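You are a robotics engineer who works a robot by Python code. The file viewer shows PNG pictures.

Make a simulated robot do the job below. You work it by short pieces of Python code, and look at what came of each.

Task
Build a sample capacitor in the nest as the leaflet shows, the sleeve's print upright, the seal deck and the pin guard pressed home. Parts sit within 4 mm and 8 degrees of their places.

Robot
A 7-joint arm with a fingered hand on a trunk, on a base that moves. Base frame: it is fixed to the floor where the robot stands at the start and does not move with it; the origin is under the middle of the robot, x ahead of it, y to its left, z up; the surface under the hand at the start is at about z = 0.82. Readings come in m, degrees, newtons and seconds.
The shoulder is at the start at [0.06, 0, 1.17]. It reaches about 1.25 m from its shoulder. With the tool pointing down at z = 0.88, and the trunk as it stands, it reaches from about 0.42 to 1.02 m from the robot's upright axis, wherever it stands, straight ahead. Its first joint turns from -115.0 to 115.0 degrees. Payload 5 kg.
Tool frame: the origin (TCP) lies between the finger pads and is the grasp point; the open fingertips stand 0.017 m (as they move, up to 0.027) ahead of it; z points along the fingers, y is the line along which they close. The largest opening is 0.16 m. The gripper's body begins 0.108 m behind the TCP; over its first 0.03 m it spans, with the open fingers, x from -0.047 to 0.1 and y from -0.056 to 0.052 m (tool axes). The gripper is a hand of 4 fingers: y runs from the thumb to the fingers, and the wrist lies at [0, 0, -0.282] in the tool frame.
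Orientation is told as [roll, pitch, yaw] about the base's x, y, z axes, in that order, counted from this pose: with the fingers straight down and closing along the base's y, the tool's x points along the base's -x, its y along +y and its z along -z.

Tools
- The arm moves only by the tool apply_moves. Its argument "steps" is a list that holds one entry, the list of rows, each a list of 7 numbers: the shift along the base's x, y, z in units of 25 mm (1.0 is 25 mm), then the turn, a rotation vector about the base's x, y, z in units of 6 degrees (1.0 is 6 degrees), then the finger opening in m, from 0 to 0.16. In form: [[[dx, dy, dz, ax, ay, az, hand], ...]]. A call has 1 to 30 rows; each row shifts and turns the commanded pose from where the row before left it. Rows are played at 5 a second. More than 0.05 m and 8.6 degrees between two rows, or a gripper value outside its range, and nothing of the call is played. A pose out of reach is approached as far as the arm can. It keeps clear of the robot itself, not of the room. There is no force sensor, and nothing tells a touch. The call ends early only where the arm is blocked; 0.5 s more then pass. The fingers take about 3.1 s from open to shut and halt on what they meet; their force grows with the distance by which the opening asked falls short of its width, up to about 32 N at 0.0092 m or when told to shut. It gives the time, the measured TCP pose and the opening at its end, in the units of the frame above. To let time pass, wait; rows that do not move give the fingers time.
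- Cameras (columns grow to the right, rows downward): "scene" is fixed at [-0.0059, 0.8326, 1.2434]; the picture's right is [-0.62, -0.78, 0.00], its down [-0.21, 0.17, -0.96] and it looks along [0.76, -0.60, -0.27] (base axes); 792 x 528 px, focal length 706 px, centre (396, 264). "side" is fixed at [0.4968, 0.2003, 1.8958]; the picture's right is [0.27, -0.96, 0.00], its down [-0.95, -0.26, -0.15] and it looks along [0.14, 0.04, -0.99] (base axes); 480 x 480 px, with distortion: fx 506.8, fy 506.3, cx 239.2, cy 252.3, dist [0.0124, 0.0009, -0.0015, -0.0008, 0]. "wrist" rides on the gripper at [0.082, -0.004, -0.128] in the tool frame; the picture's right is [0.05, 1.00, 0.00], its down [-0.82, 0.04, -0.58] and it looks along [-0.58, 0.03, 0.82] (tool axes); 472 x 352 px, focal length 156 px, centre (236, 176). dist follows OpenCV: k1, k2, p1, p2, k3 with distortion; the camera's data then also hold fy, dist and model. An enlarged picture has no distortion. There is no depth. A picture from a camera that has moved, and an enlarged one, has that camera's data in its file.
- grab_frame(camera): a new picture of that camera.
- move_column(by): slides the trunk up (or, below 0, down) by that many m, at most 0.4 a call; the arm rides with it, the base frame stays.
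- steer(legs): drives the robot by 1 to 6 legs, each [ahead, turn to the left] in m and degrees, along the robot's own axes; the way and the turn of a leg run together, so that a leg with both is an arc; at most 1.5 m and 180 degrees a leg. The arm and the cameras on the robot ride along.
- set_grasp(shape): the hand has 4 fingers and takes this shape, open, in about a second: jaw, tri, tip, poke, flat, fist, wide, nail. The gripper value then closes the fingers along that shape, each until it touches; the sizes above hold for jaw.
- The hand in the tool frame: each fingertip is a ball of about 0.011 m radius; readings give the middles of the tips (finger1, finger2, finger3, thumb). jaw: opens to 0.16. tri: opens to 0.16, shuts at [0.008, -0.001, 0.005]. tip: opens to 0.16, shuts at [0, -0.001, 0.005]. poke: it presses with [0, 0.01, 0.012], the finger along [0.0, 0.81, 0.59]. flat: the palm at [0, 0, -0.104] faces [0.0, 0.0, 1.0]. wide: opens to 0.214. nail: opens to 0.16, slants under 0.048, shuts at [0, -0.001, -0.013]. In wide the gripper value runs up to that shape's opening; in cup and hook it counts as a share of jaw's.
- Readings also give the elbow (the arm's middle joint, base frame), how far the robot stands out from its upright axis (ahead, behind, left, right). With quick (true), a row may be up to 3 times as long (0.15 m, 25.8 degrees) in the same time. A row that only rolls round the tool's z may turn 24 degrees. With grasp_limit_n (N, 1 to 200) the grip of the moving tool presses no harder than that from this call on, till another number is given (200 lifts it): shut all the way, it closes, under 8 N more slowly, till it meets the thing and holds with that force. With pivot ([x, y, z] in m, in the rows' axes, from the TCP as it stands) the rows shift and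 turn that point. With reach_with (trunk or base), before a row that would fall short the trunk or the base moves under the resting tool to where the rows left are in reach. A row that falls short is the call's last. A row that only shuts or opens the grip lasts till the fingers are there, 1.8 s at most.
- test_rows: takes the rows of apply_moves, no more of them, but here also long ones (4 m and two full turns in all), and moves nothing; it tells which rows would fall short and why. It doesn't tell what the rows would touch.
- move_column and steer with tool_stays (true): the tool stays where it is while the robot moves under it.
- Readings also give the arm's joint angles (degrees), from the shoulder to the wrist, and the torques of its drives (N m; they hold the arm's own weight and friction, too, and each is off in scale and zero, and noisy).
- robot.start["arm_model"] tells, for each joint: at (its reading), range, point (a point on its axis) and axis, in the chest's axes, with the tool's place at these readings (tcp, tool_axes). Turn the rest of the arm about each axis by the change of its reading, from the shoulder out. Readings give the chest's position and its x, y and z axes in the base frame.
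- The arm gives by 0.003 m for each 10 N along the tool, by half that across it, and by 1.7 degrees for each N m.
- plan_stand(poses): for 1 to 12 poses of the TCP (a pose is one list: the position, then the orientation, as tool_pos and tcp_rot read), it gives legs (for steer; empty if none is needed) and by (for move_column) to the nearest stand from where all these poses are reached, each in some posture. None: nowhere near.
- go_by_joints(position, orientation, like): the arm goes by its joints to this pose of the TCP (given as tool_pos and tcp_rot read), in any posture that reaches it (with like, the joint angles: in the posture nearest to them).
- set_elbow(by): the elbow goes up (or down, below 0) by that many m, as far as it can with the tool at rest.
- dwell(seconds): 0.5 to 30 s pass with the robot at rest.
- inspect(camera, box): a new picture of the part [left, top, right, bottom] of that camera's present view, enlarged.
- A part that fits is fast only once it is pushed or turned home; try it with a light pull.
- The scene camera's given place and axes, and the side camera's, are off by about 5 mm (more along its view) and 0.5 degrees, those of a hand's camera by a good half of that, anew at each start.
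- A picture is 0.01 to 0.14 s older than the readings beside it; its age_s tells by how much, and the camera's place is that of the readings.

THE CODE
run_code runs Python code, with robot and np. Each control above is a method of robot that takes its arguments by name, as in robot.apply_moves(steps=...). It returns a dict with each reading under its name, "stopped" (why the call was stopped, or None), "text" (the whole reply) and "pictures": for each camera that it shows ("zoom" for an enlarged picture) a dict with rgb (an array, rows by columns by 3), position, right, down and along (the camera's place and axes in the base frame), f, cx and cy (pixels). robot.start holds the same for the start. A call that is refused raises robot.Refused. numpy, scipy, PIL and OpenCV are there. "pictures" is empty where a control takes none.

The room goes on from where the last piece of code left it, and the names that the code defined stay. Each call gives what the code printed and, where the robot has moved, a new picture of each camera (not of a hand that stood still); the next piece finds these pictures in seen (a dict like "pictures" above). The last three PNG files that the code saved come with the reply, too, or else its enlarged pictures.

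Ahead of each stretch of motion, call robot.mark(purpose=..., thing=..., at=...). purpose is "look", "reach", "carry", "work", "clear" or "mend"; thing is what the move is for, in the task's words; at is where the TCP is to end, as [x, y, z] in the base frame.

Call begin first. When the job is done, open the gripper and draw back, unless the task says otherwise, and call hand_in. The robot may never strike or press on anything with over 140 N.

Request:
begin()

```text
The code runs in /workdir/runs/start0.
time: 0.0
tool_pos: [0.4421, 0.4626, 1.1377]
tcp_rot: [0.0, 0.0, 0.0]
finger_gap: 0.1602
shape: jaw
fingertips: [[0.0302, 0.0903, 0.0071], [0.0002, 0.09, 0.0072], [-0.0295, 0.0893, 0.0073], [0.0003, -0.0917, 0.0039]]
joint angles: [-30.6, 18.5, 24.0, 105.9, -8.8, 57.5, -31.7]
joint torques: [2.36, -30.08, 3.29, -13.36, -0.43, -0.04, 0.37]
elbow: [0.2188, 0.1147, 1.6298]
trunk travel left (down, up): [-0.525, 0.465]
robot x, y, heading: [-0.0001, -0.0006, 0.0]
stands out: [0.505, 0.31, 0.564, 0.35]
chest position: [0.0006, 0.0003, 1.1698]
chest axes: [[1.0, 0.0, 0.0], [0.0, 1.0, -0.0002], [0.0, 0.0002, 1.0]]
at 0 s; pictures: scene, wrist, side
```

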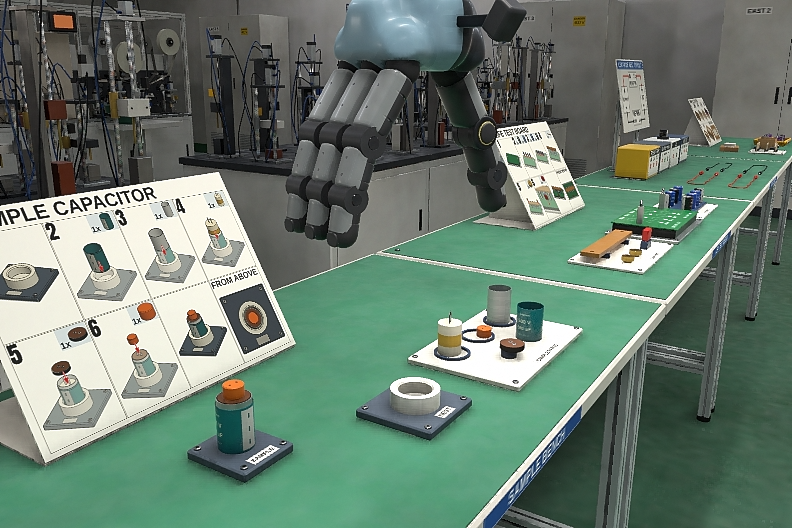

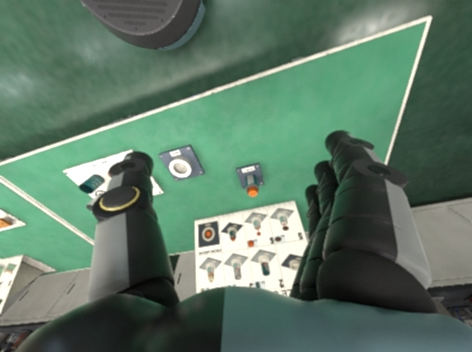

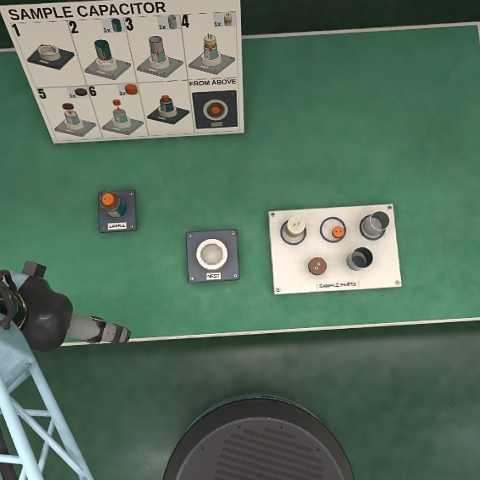

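```python
from PIL import Image
import os
def save(p,name):
    Image.fromarray(np.asarray(p['rgb']).astype(np.uint8)).save(name)
def insp(cam,box,name):
    r=robot.inspect(camera=cam,box=box)
    p=r['pictures']['zoom'] if 'zoom' in r['pictures'] else list(r['pictures'].values())[0]
    save(p,name)
    print(name,p['rgb'].shape,{k:v for k,v in p.items() if k!='rgb'})
    return p
a=insp('side',[0,0,250,150],'a.png')
b=insp('scene',[0,165,305,470],'b.png')
c=insp('scene',[400,270,590,400],'c.png')
print(robot.start.keys()); print(robot.start['arm_model'])
```

```text
a.png (480, 480, 3) {'position': array([0.4968, 0.2003, 1.8958]), 'right': array([ 0.2669, -0.9637,  0.    ]), 'down': array([-0.9529, -0.2639, -0.1496]), 'along': array([ 0.1442,  0.0399, -0.9887]), 'f': 977.5, 'cx': 458.9, 'cy': 487.2, 'age_s': 0.093}
b.png (528, 792, 3) {'position': array([-0.0059,  0.8326,  1.2434]), 'right': array([-0.6203, -0.7844,  0.    ]), 'down': array([-0.2108,  0.1667, -0.9632]), 'along': array([ 0.7555, -0.5975, -0.2688]), 'f': 1221.6, 'cx': 685.5, 'cy': 171.4, 'age_s': 0.098}
c.png (528, 792, 3) {'position': array([-0.0059,  0.8326,  1.2434]), 'right': array([-0.6203, -0.7844,  0.    ]), 'down': array([-0.2108,  0.1667, -0.9632]), 'along': array([ 0.7555, -0.5975, -0.2688]), 'f': 2866.0, 'cx': -6.1, 'cy': -24.4, 'age_s': 0.098}
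dict_keys(['stopped', 'text', 'time', 'tool_pos', 'tcp_rot', 'finger_gap', 'shape', 'fingertips', 'joint angles', 'joint torques', 'elbow', 'trunk travel left (down, up)', 'robot x, y, heading', 'stands out', 'chest position', 'chest axes', 'pictures', 'arm_model'])
{'at': [-30.61, 18.5, 24.02, 105.86, -8.82, 57.45, -31.71], 'range': [[-112.0, 112.0], [-18.0, 155.0], [-147.0, 147.0], [2.0, 147.0], [-164.0, 164.0], [-115.0, 115.0], [-172.0, 172.0]], 'point': [[0.0599, -0.0002, -0.0999], [0.0599, -0.0003, 0.0001], [0.1008, 0.0239, 0.1421], [0.2195, 0.1145, 0.461], [0.3026, 0.2363, 0.4177], [0.4414, 0.461, 0.2492], [0.4414, 0.461, 0.1792]], 'axis': [[0.0, 0.0002, -1.0], [-0.5091, 0.8607, 0.0002], [0.2731, 0.1613, 0.9484], [-0.7973, 0.5896, 0.1293], [0.4432, 0.7172, -0.5378], [-0.8507, 0.5257, 0.0], [0.0001, 0.0002, -1.0]], 'slides': [False, False, False, False, False, False, False], 'tcp': [0.4415, 0.4611, -0.0325], 'tool_axes': [[-1.0, 0.0, -0.0001], [0.0, 1.0, 0.0002], [0.0001, 0.0002, -1.0]]}
at 0 s; pictures: a.png, b.png, c.png
```

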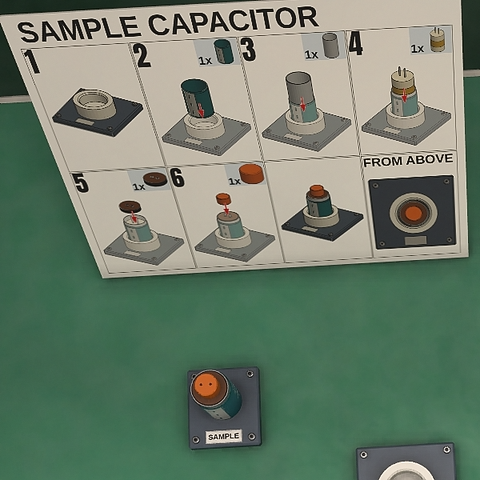

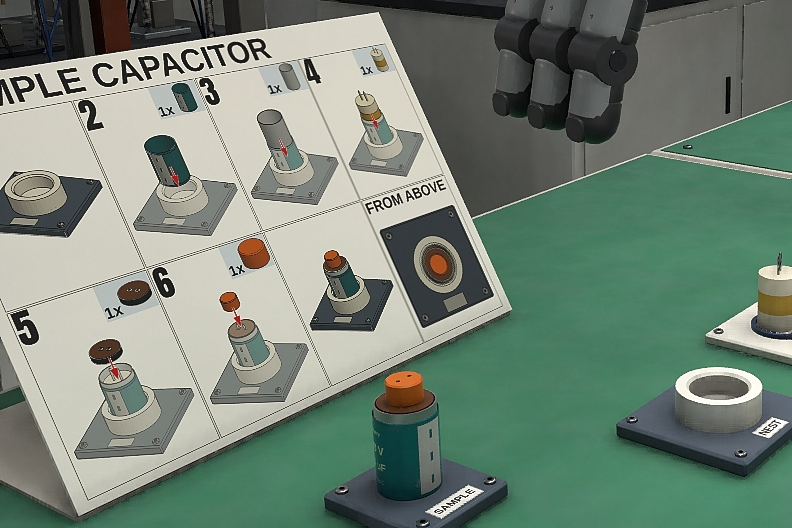

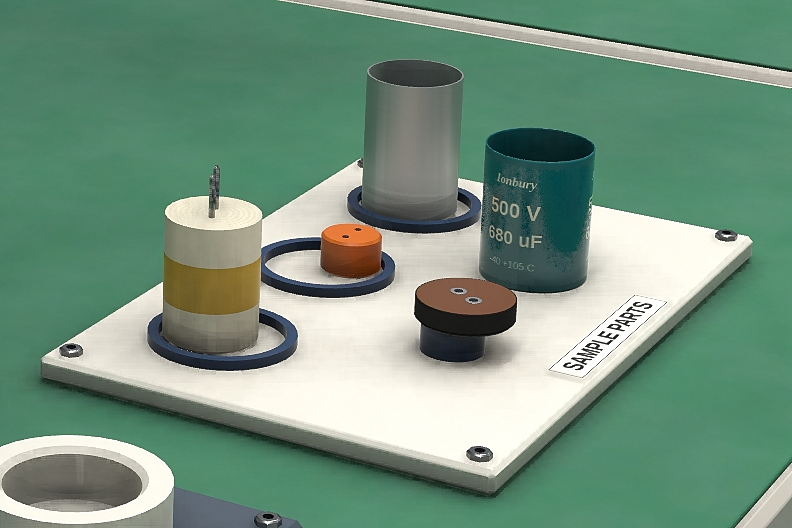

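```python
a=insp('side',[65,10,155,100],'a.png')
b=insp('side',[155,5,245,95],'b.png')
c=insp('side',[45,75,145,145],'c.png')
```

```text
a.png (480, 480, 3) {'position': array([0.4968, 0.2003, 1.8958]), 'right': array([ 0.2669, -0.9637,  0.    ]), 'down': array([-0.9529, -0.2639, -0.1496]), 'along': array([ 0.1442,  0.0399, -0.9887]), 'f': 2712.4, 'cx': 927.9, 'cy': 1291.2, 'age_s': 0.093}
b.png (480, 480, 3) {'position': array([0.4968, 0.2003, 1.8958]), 'right': array([ 0.2669, -0.9637,  0.    ]), 'down': array([-0.9529, -0.2639, -0.1496]), 'along': array([ 0.1442,  0.0399, -0.9887]), 'f': 2707.3, 'cx': 448.4, 'cy': 1316.6, 'age_s': 0.093}
c.png (480, 480, 3) {'position': array([0.4968, 0.2003, 1.8958]), 'right': array([ 0.2669, -0.9637,  0.    ]), 'down': array([-0.9529, -0.2639, -0.1496]), 'along': array([ 0.1442,  0.0399, -0.9887]), 'f': 2441.8, 'cx': 931.9, 'cy': 923.2, 'age_s': 0.093}
at 0 s; pictures: a.png, b.png, c.png
```

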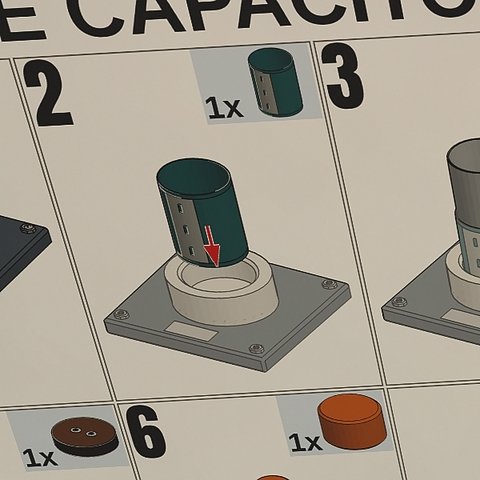

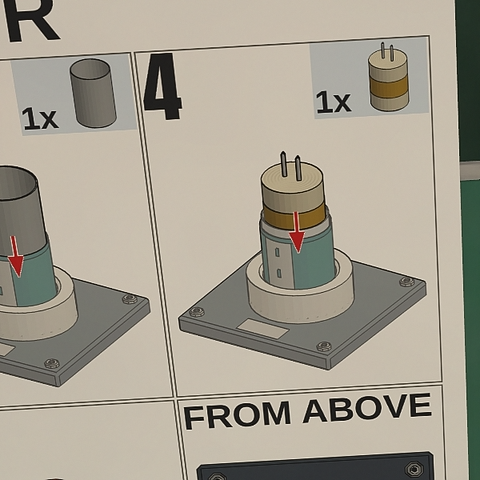

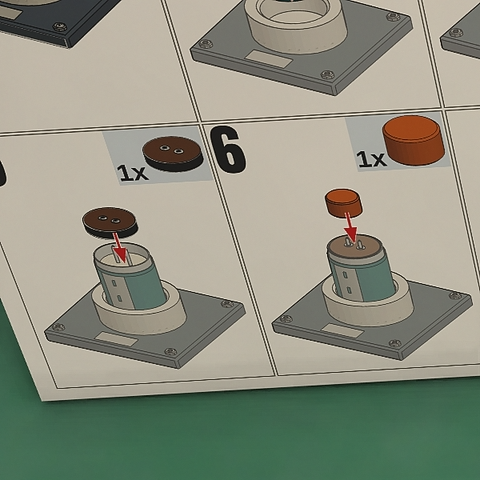

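```python
a=insp('scene',[60,190,250,310],'a.png')
b=insp('scene',[20,305,200,435],'b.png')
c=insp('scene',[160,265,300,365],'c.png')
```

```text
a.png (528, 792, 3) {'position': array([-0.0059,  0.8326,  1.2434]), 'right': array([-0.6203, -0.7844,  0.    ]), 'down': array([-0.2108,  0.1667, -0.9632]), 'along': array([ 0.7555, -0.5975, -0.2688]), 'f': 2941.5, 'cx': 1400.6, 'cy': 322.4, 'age_s': 0.098}
b.png (528, 792, 3) {'position': array([-0.0059,  0.8326,  1.2434]), 'right': array([-0.6203, -0.7844,  0.    ]), 'down': array([-0.2108,  0.1667, -0.9632]), 'along': array([ 0.7555, -0.5975, -0.2688]), 'f': 2866.0, 'cx': 1557.6, 'cy': -166.5, 'age_s': 0.098}
c.png (528, 792, 3) {'position': array([-0.0059,  0.8326,  1.2434]), 'right': array([-0.6203, -0.7844,  0.    ]), 'down': array([-0.2108,  0.1667, -0.9632]), 'along': array([ 0.7555, -0.5975, -0.2688]), 'f': 3725.8, 'cx': 1272.5, 'cy': -5.3, 'age_s': 0.098}
at 0 s; pictures: a.png, b.png, c.png
```

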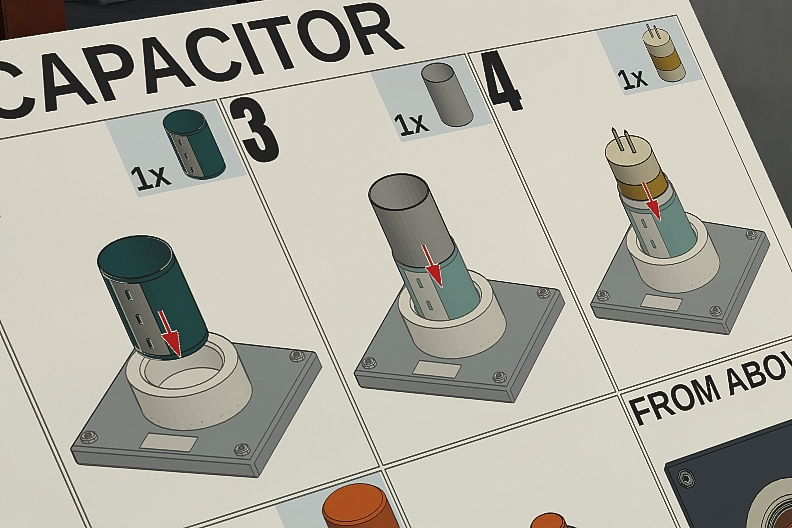

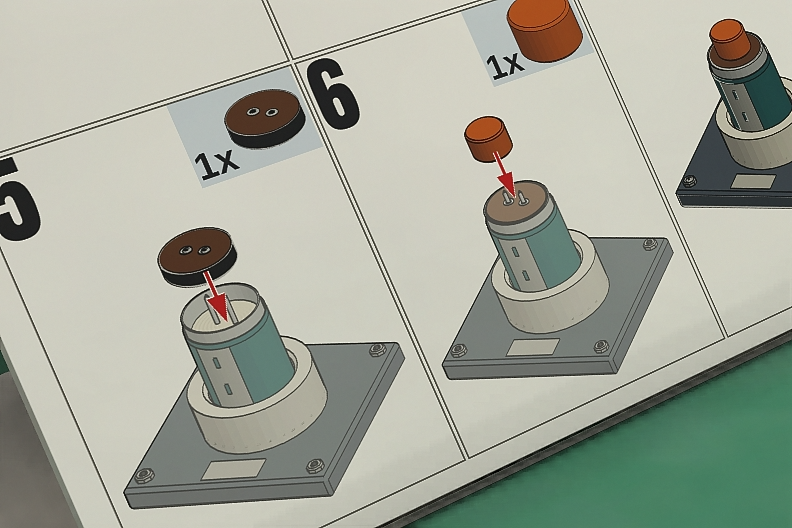

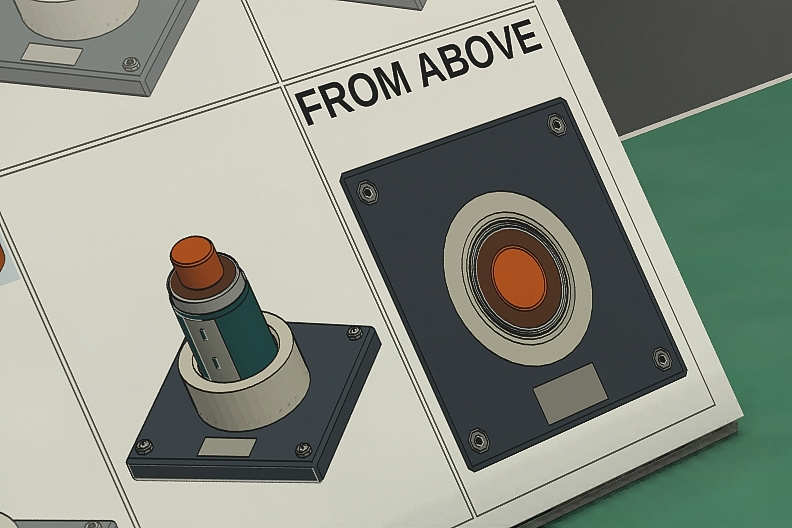

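```python
a=insp('side',[270,195,400,295],'a.png')
b=insp('side',[173,215,253,295],'b.png')
c=insp('scene',[180,370,310,490],'c.png')
```

```text
a.png (480, 480, 3) {'position': array([0.4968, 0.2003, 1.8958]), 'right': array([ 0.2669, -0.9637,  0.    ]), 'down': array([-0.9529, -0.2639, -0.1496]), 'along': array([ 0.1442,  0.0399, -0.9887]), 'f': 1872.1, 'cx': -113.9, 'cy': 266.8, 'age_s': 0.093}
b.png (480, 480, 3) {'position': array([0.4968, 0.2003, 1.8958]), 'right': array([ 0.2669, -0.9637,  0.    ]), 'down': array([-0.9529, -0.2639, -0.1496]), 'along': array([ 0.1442,  0.0399, -0.9887]), 'f': 3037.5, 'cx': 396.9, 'cy': 223.5, 'age_s': 0.093}
c.png (528, 792, 3) {'position': array([-0.0059,  0.8326,  1.2434]), 'right': array([-0.6203, -0.7844,  0.    ]), 'down': array([-0.2108,  0.1667, -0.9632]), 'along': array([ 0.7555, -0.5975, -0.2688]), 'f': 3104.9, 'cx': 1060.4, 'cy': -466.4, 'age_s': 0.098}
at 0 s; pictures: a.png, b.png, c.png
```

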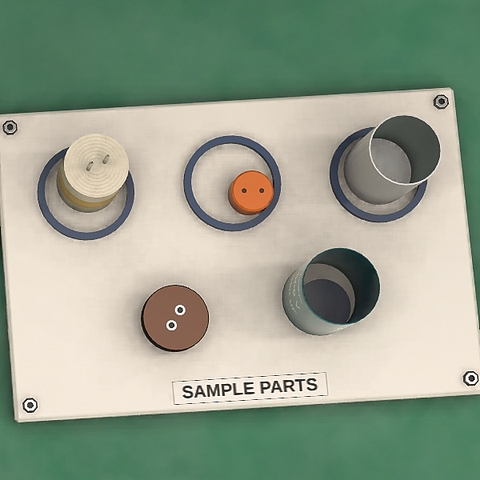

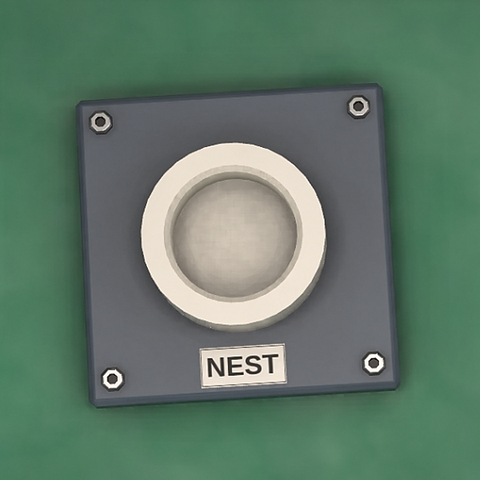

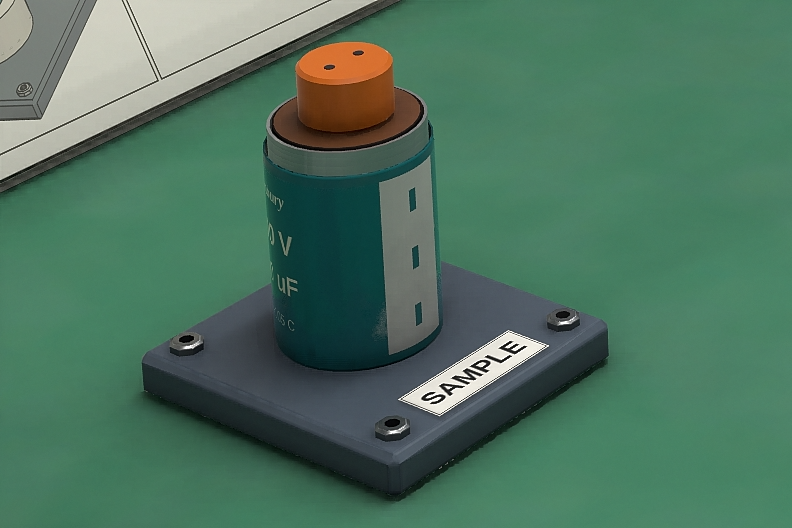

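```python
import cv2, pickle
Z={}
def zs(cam,cx,cy,name,zoom=6):
    W,H={'scene':(792,528),'side':(480,480),'wrist':(472,352)}[cam]
    w,h=W/zoom,H/zoom
    l=int(round(cx-w/2));t=int(round(cy-h/2))
    l=max(0,min(l,int(W-w)));t=max(0,min(t,int(H-h)))
    r=robot.inspect(camera=cam,box=[l,t,int(round(l+w)),int(round(t+h))])
    p=r['pictures']['zoom']; Z[name]=p
    return p
def big(name,s=2,crop=None,out=None):
    im=np.asarray(Z[name]['rgb']).astype(np.uint8)
    if crop is not None:
        im=im[crop[1]:crop[3],crop[0]:crop[2]]
    im=cv2.resize(im,None,fx=s,fy=s,interpolation=cv2.INTER_CUBIC)
    Image.fromarray(im).save((out or name)+'.png')
zs('side',315,243,'sA');zs('side',362,240,'sB');zs('side',213,255,'sN');zs('side',117,208,'sS')
big('sA');big('sB');big('sS')
```

```text
at 0 s; pictures: sA.png, sB.png, sS.png
```

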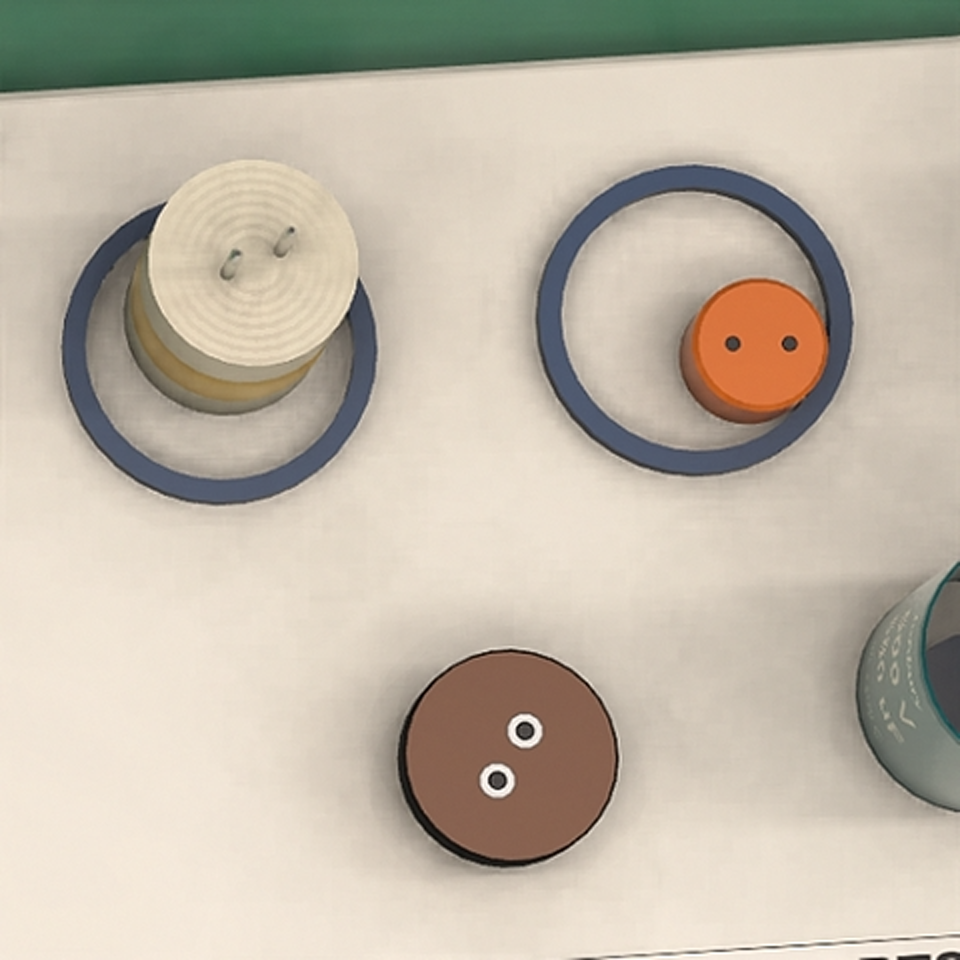

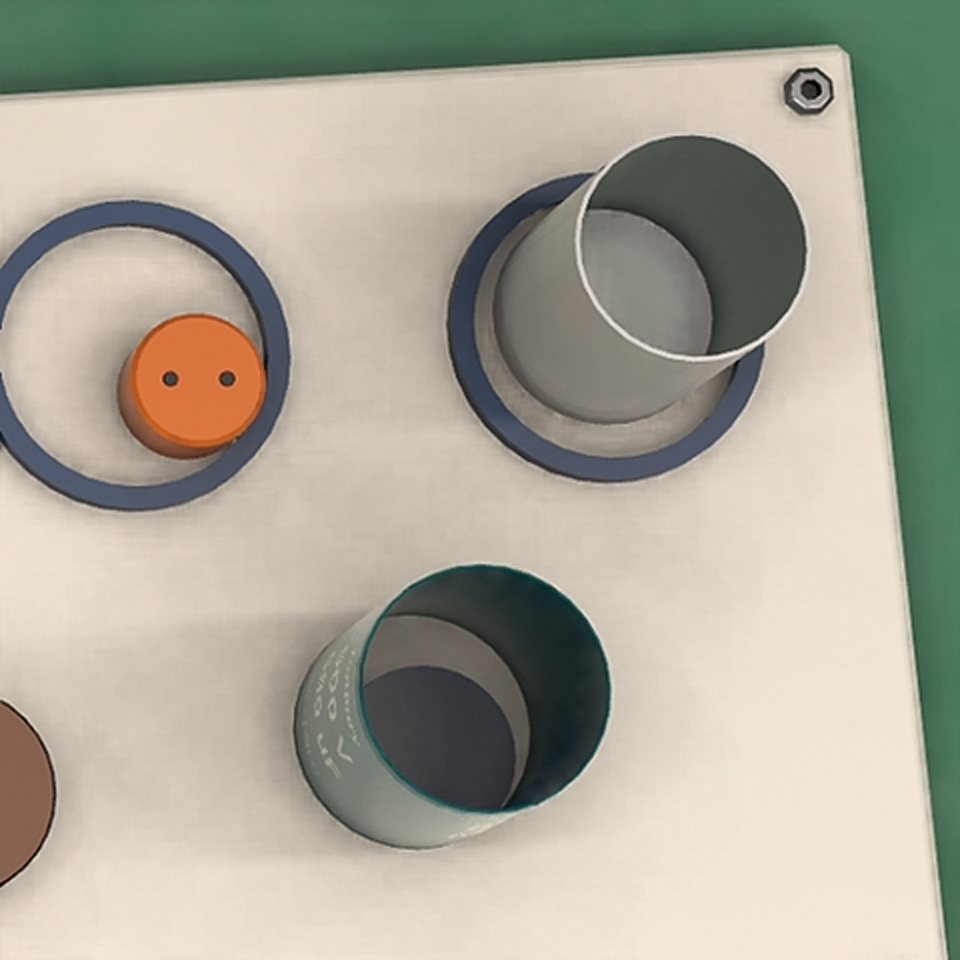

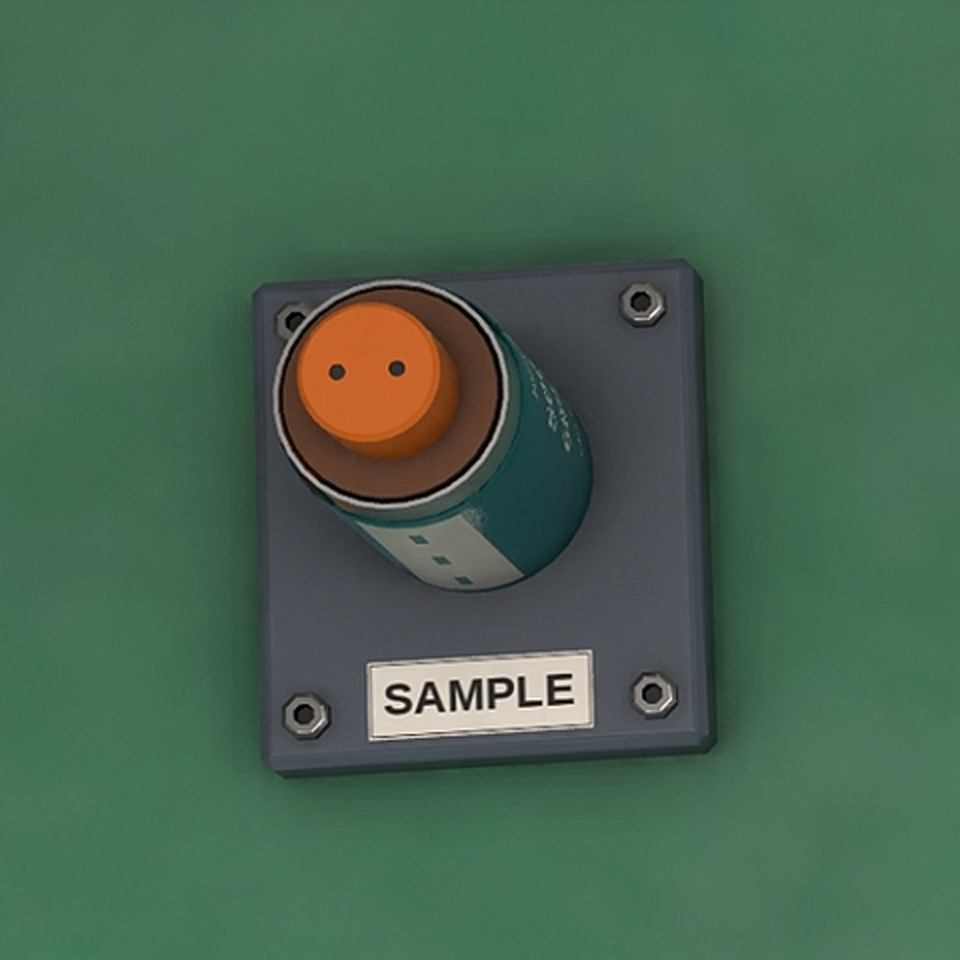

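```python
zs('scene',475,340,'cA');zs('scene',520,315,'cB');zs('scene',414,405,'cN');zs('scene',240,420,'cS')
big('cA',1.5);big('cB',1.5);big('cN',1.5)
```

```text
at 0 s; pictures: cA.png, cB.png, cN.png
```

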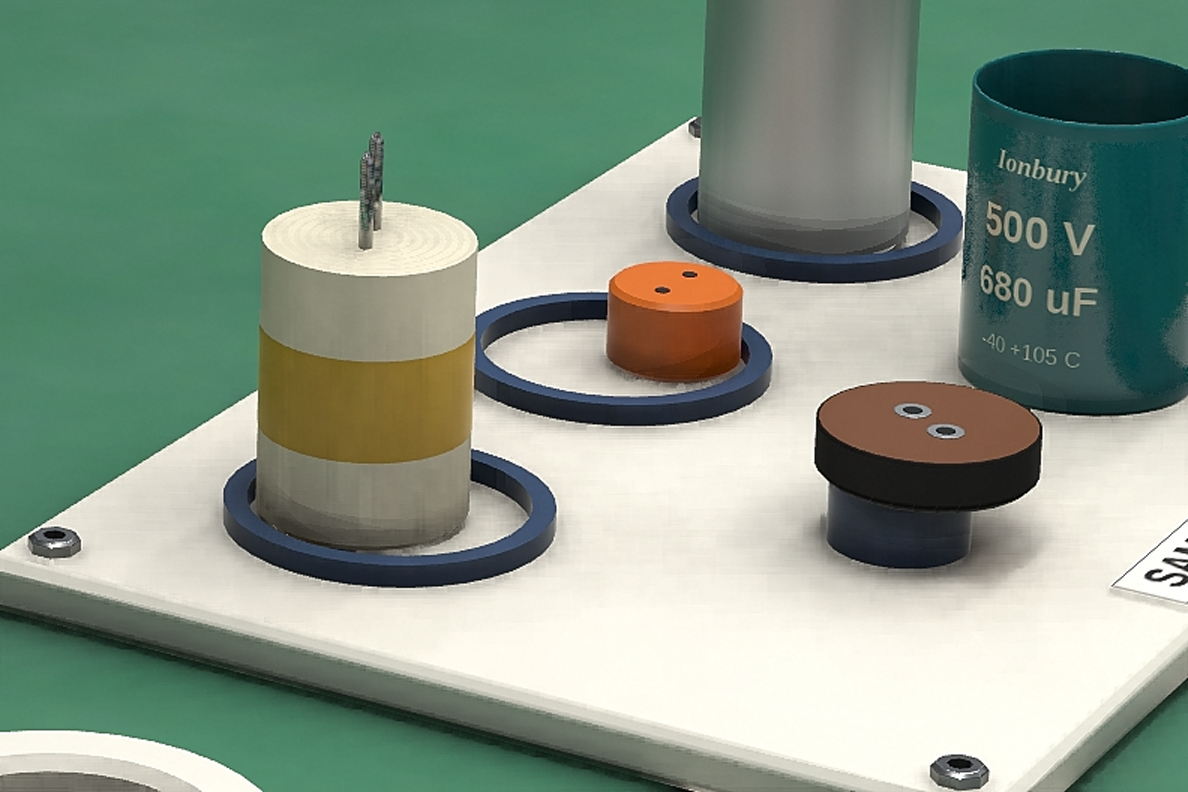

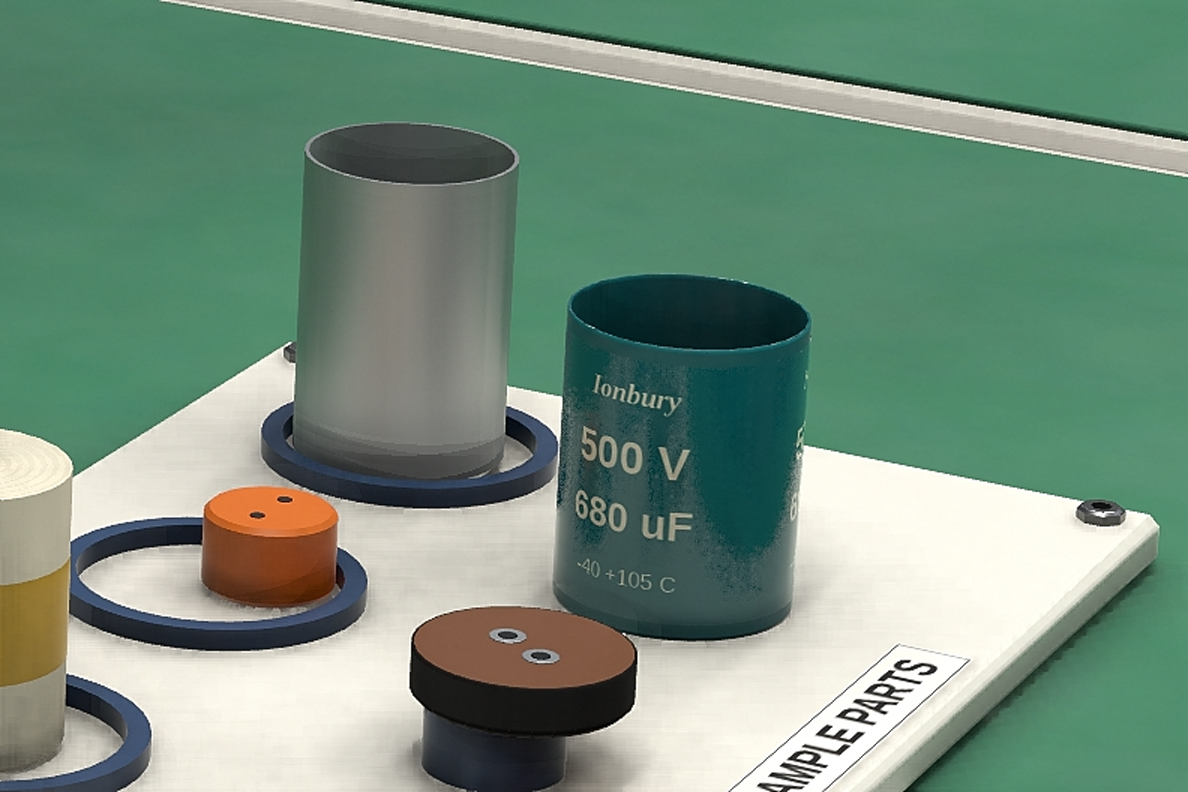

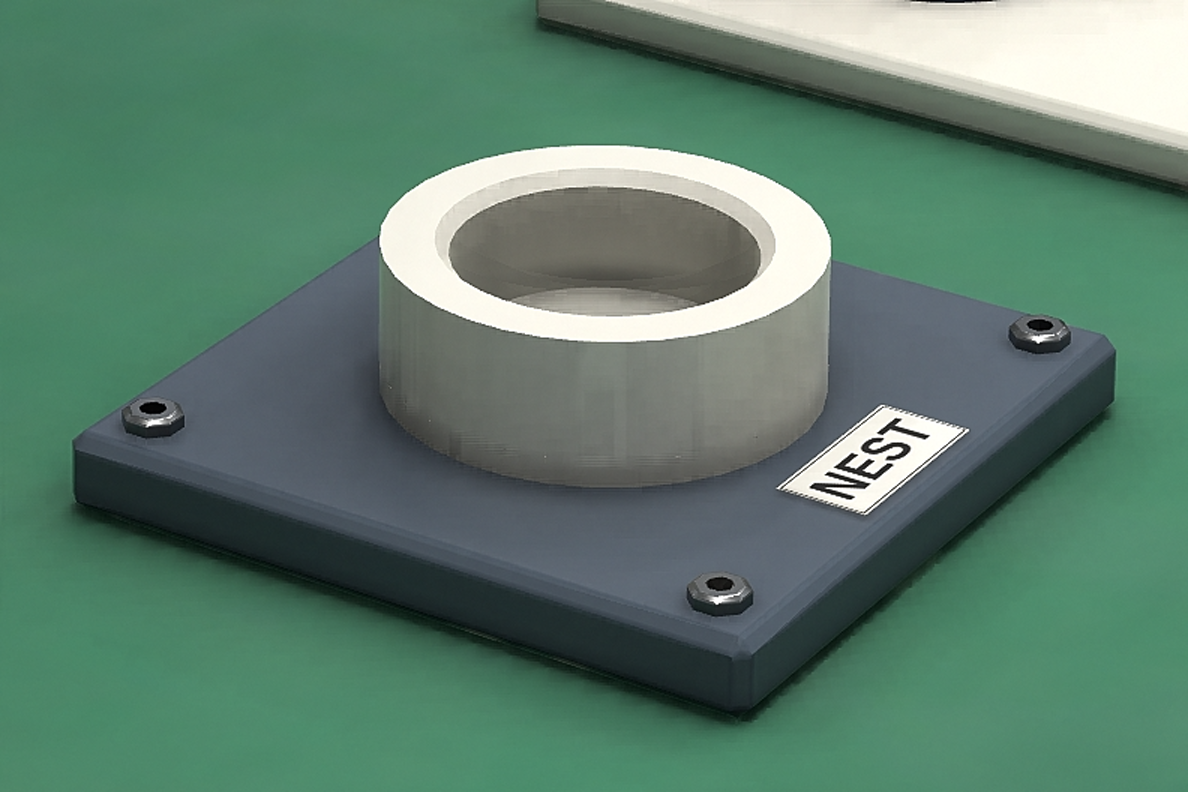

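```python
from scipy.optimize import least_squares
from scipy.spatial.transform import Rotation as Rot
from scipy import ndimage as ndi
np.set_printoptions(precision=4,suppress=True,linewidth=160)
zs('side',290,275,'sC');zs('side',375,275,'sD');zs('side',285,225,'sE')
zs('scene',470,365,'cC')
def camR(p):
    M=np.array([p['right'],p['down'],p['along']],float).T
    U,_,Vt=np.linalg.svd(M); return U@Vt
def ray0(p,u,v):
    d=camR(p)@np.array([(u-p['cx'])/p['f'],(v-p['cy'])/p['f'],1.]);return np.array(p['position'],float),d/np.linalg.norm(d)
def proj0(p,X):
    q=(np.atleast_2d(X)-p['position'])@camR(p);return np.c_[p['cx']+p['f']*q[:,0]/q[:,2],p['cy']+p['f']*q[:,1]/q[:,2]]
def tri(rs):
    A=np.zeros((3,3));b=np.zeros(3)
    for o,d in rs:
        M=np.eye(3)-np.outer(d,d);A+=M;b+=M@o
    X=np.linalg.solve(A,b);return X,[np.linalg.norm(np.cross(X-o,d)) for o,d in rs]
pairs={'deck1':(('sA',525/2,731/2),('cA',912/1.5,411/1.5)),'deck2':(('sA',497/2,780/2),('cA',945/1.5,431/1.5)),
'g1':(('sA',733/2,344/2),('cA',662/1.5,290/1.5)),'g2':(('sA',790/2,344/2),('cA',690/1.5,274/1.5)),
'pin1':(('sA',236/2,255/2),('cA',366/1.5,153/1.5)),'pin2':(('sA',290/2,232/2),('cA',377/1.5,132/1.5))}
for k,v in pairs.items():
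    print(k,tri([ray0(Z[n],u,w) for n,u,w in v]))
big('sN');big('cS',1.5);big('sC')
```

```text
deck1 (array([0.6713, 0.0756, 0.8417]), [np.float64(5.332573511648353e-05), np.float64(5.332573511646083e-05)])
deck2 (array([0.6615, 0.0782, 0.8418]), [np.float64(6.291523220882449e-06), np.float64(6.291523221223327e-06)])
g1 (array([0.7494, 0.0562, 0.8356]), [np.float64(0.00012029852122852176), np.float64(0.00012029852122882055)])
g2 (array([0.7521, 0.0464, 0.8356]), [np.float64(8.62783714105392e-05), np.float64(8.627837141060898e-05)])
pin1 (array([0.7295, 0.1481, 0.8875]), [np.float64(0.0001453398555086955), np.float64(0.0001453398555087597)])
pin2 (array([0.7356, 0.1402, 0.8878]), [np.float64(1.2995511675448484e-06), np.float64(1.299551167523404e-06)])
at 0 s; pictures: sN.png, cS.png, sC.png
```

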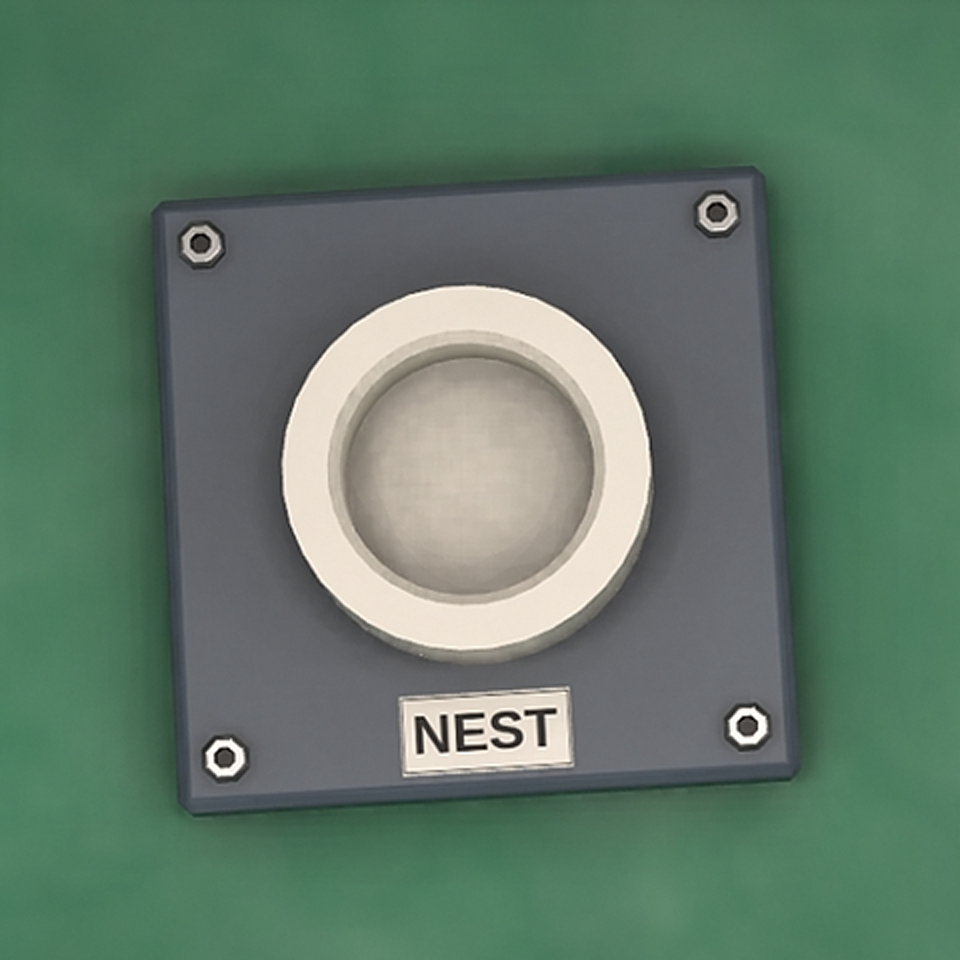

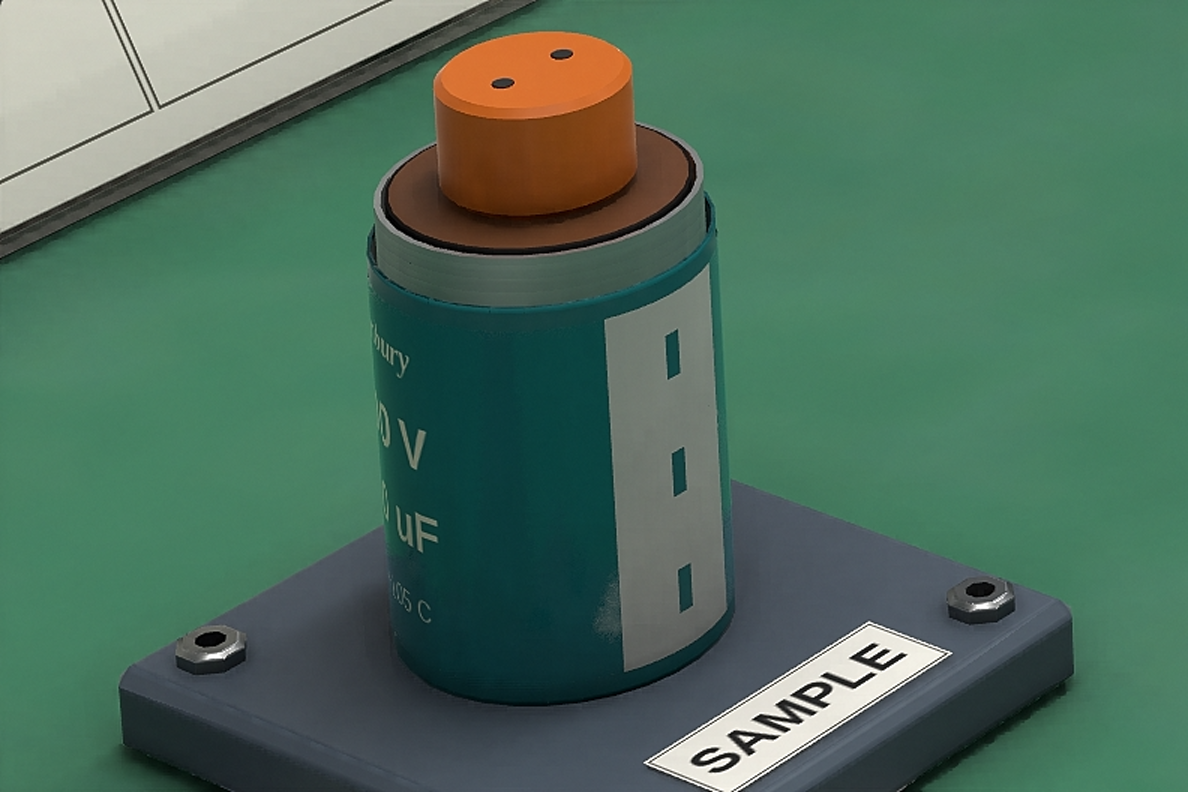

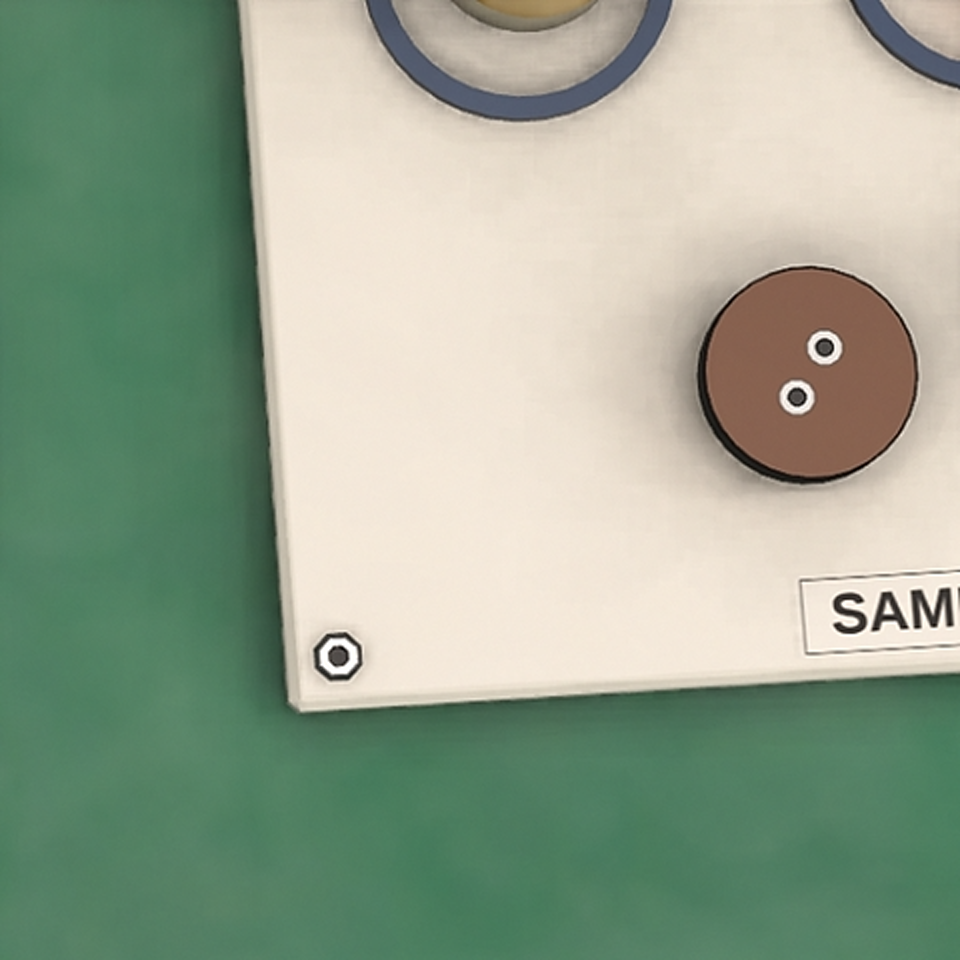

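```python
zs('wrist',181,164,'w0N');zs('wrist',249,180,'w0S');zs('wrist',95,182,'w0T')
for n in ['w0N','w0S','w0T']: big(n,2)
print({k:v for k,v in Z['w0N'].items() if k!='rgb'})
print({k:v for k,v in robot.start['pictures']['wrist'].items() if k!='rgb'})
```

```text
{'position': array([0.3597, 0.4569, 1.2639]), 'right': array([-0.0518,  0.9987, -0.0002]), 'down': array([0.8151, 0.0425, 0.5779]), 'along': array([ 0.5771,  0.0297, -0.8162]), 'f': 931.2, 'cx': 561.2, 'cy': 244.6, 'age_s': 0.101}
{'position': array([0.3597, 0.4569, 1.2639]), 'right': array([-0.0518,  0.9987, -0.0002]), 'down': array([0.8151, 0.0425, 0.5779]), 'along': array([ 0.5771,  0.0297, -0.8162]), 'f': 156.1, 'cx': 236.0, 'cy': 176.0, 'age_s': 0.101}
at 0 s; pictures: w0N.png, w0S.png, w0T.png
```

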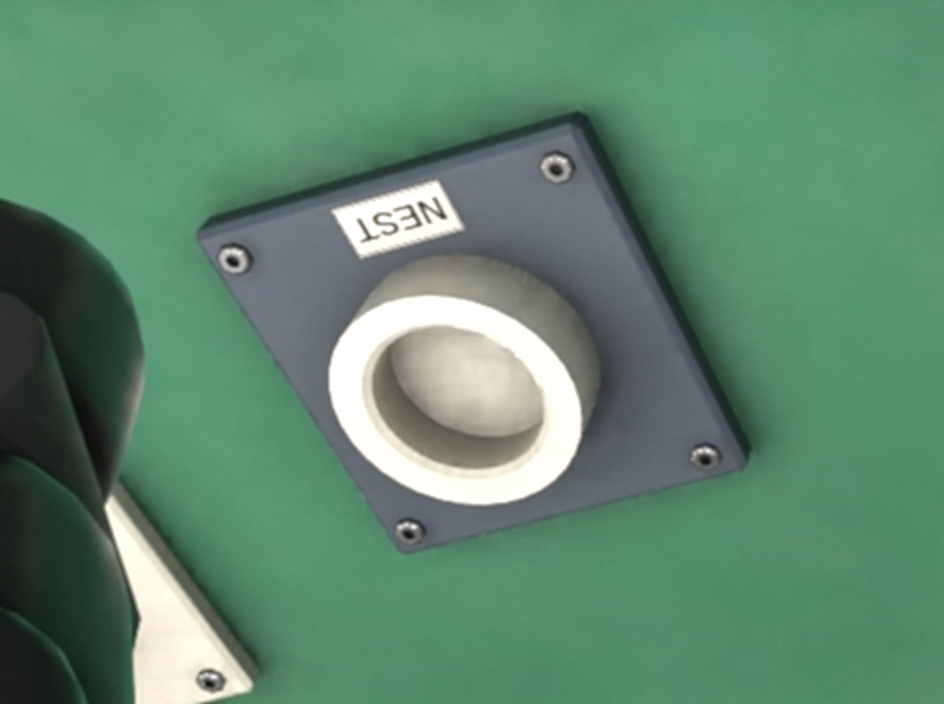

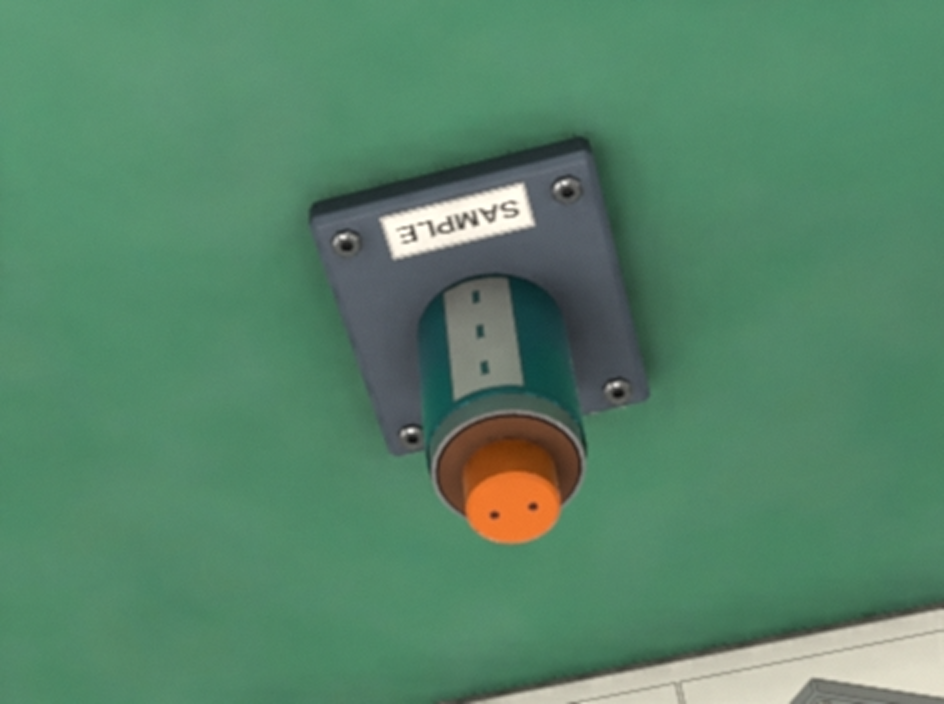

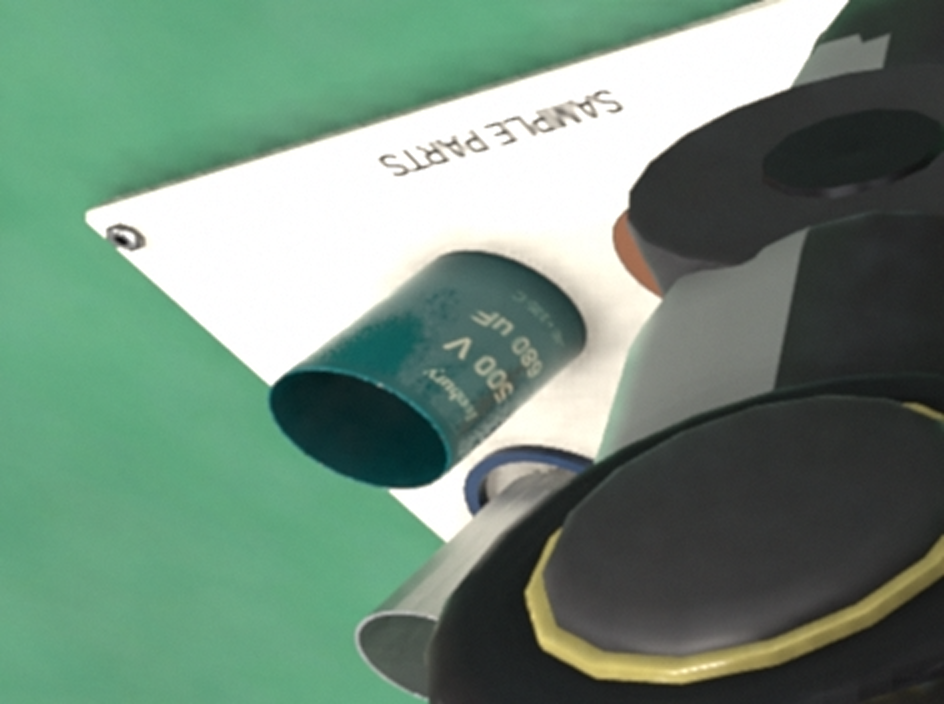

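```python
zs('scene',325,215,'c0F');zs('scene',480,180,'c0T');zs('side',105,330,'s0T')
big('c0F',1.5);big('c0T',1.5);big('s0T',2)
```

```text
at 0 s; pictures: c0F.png, c0T.png, s0T.png
```

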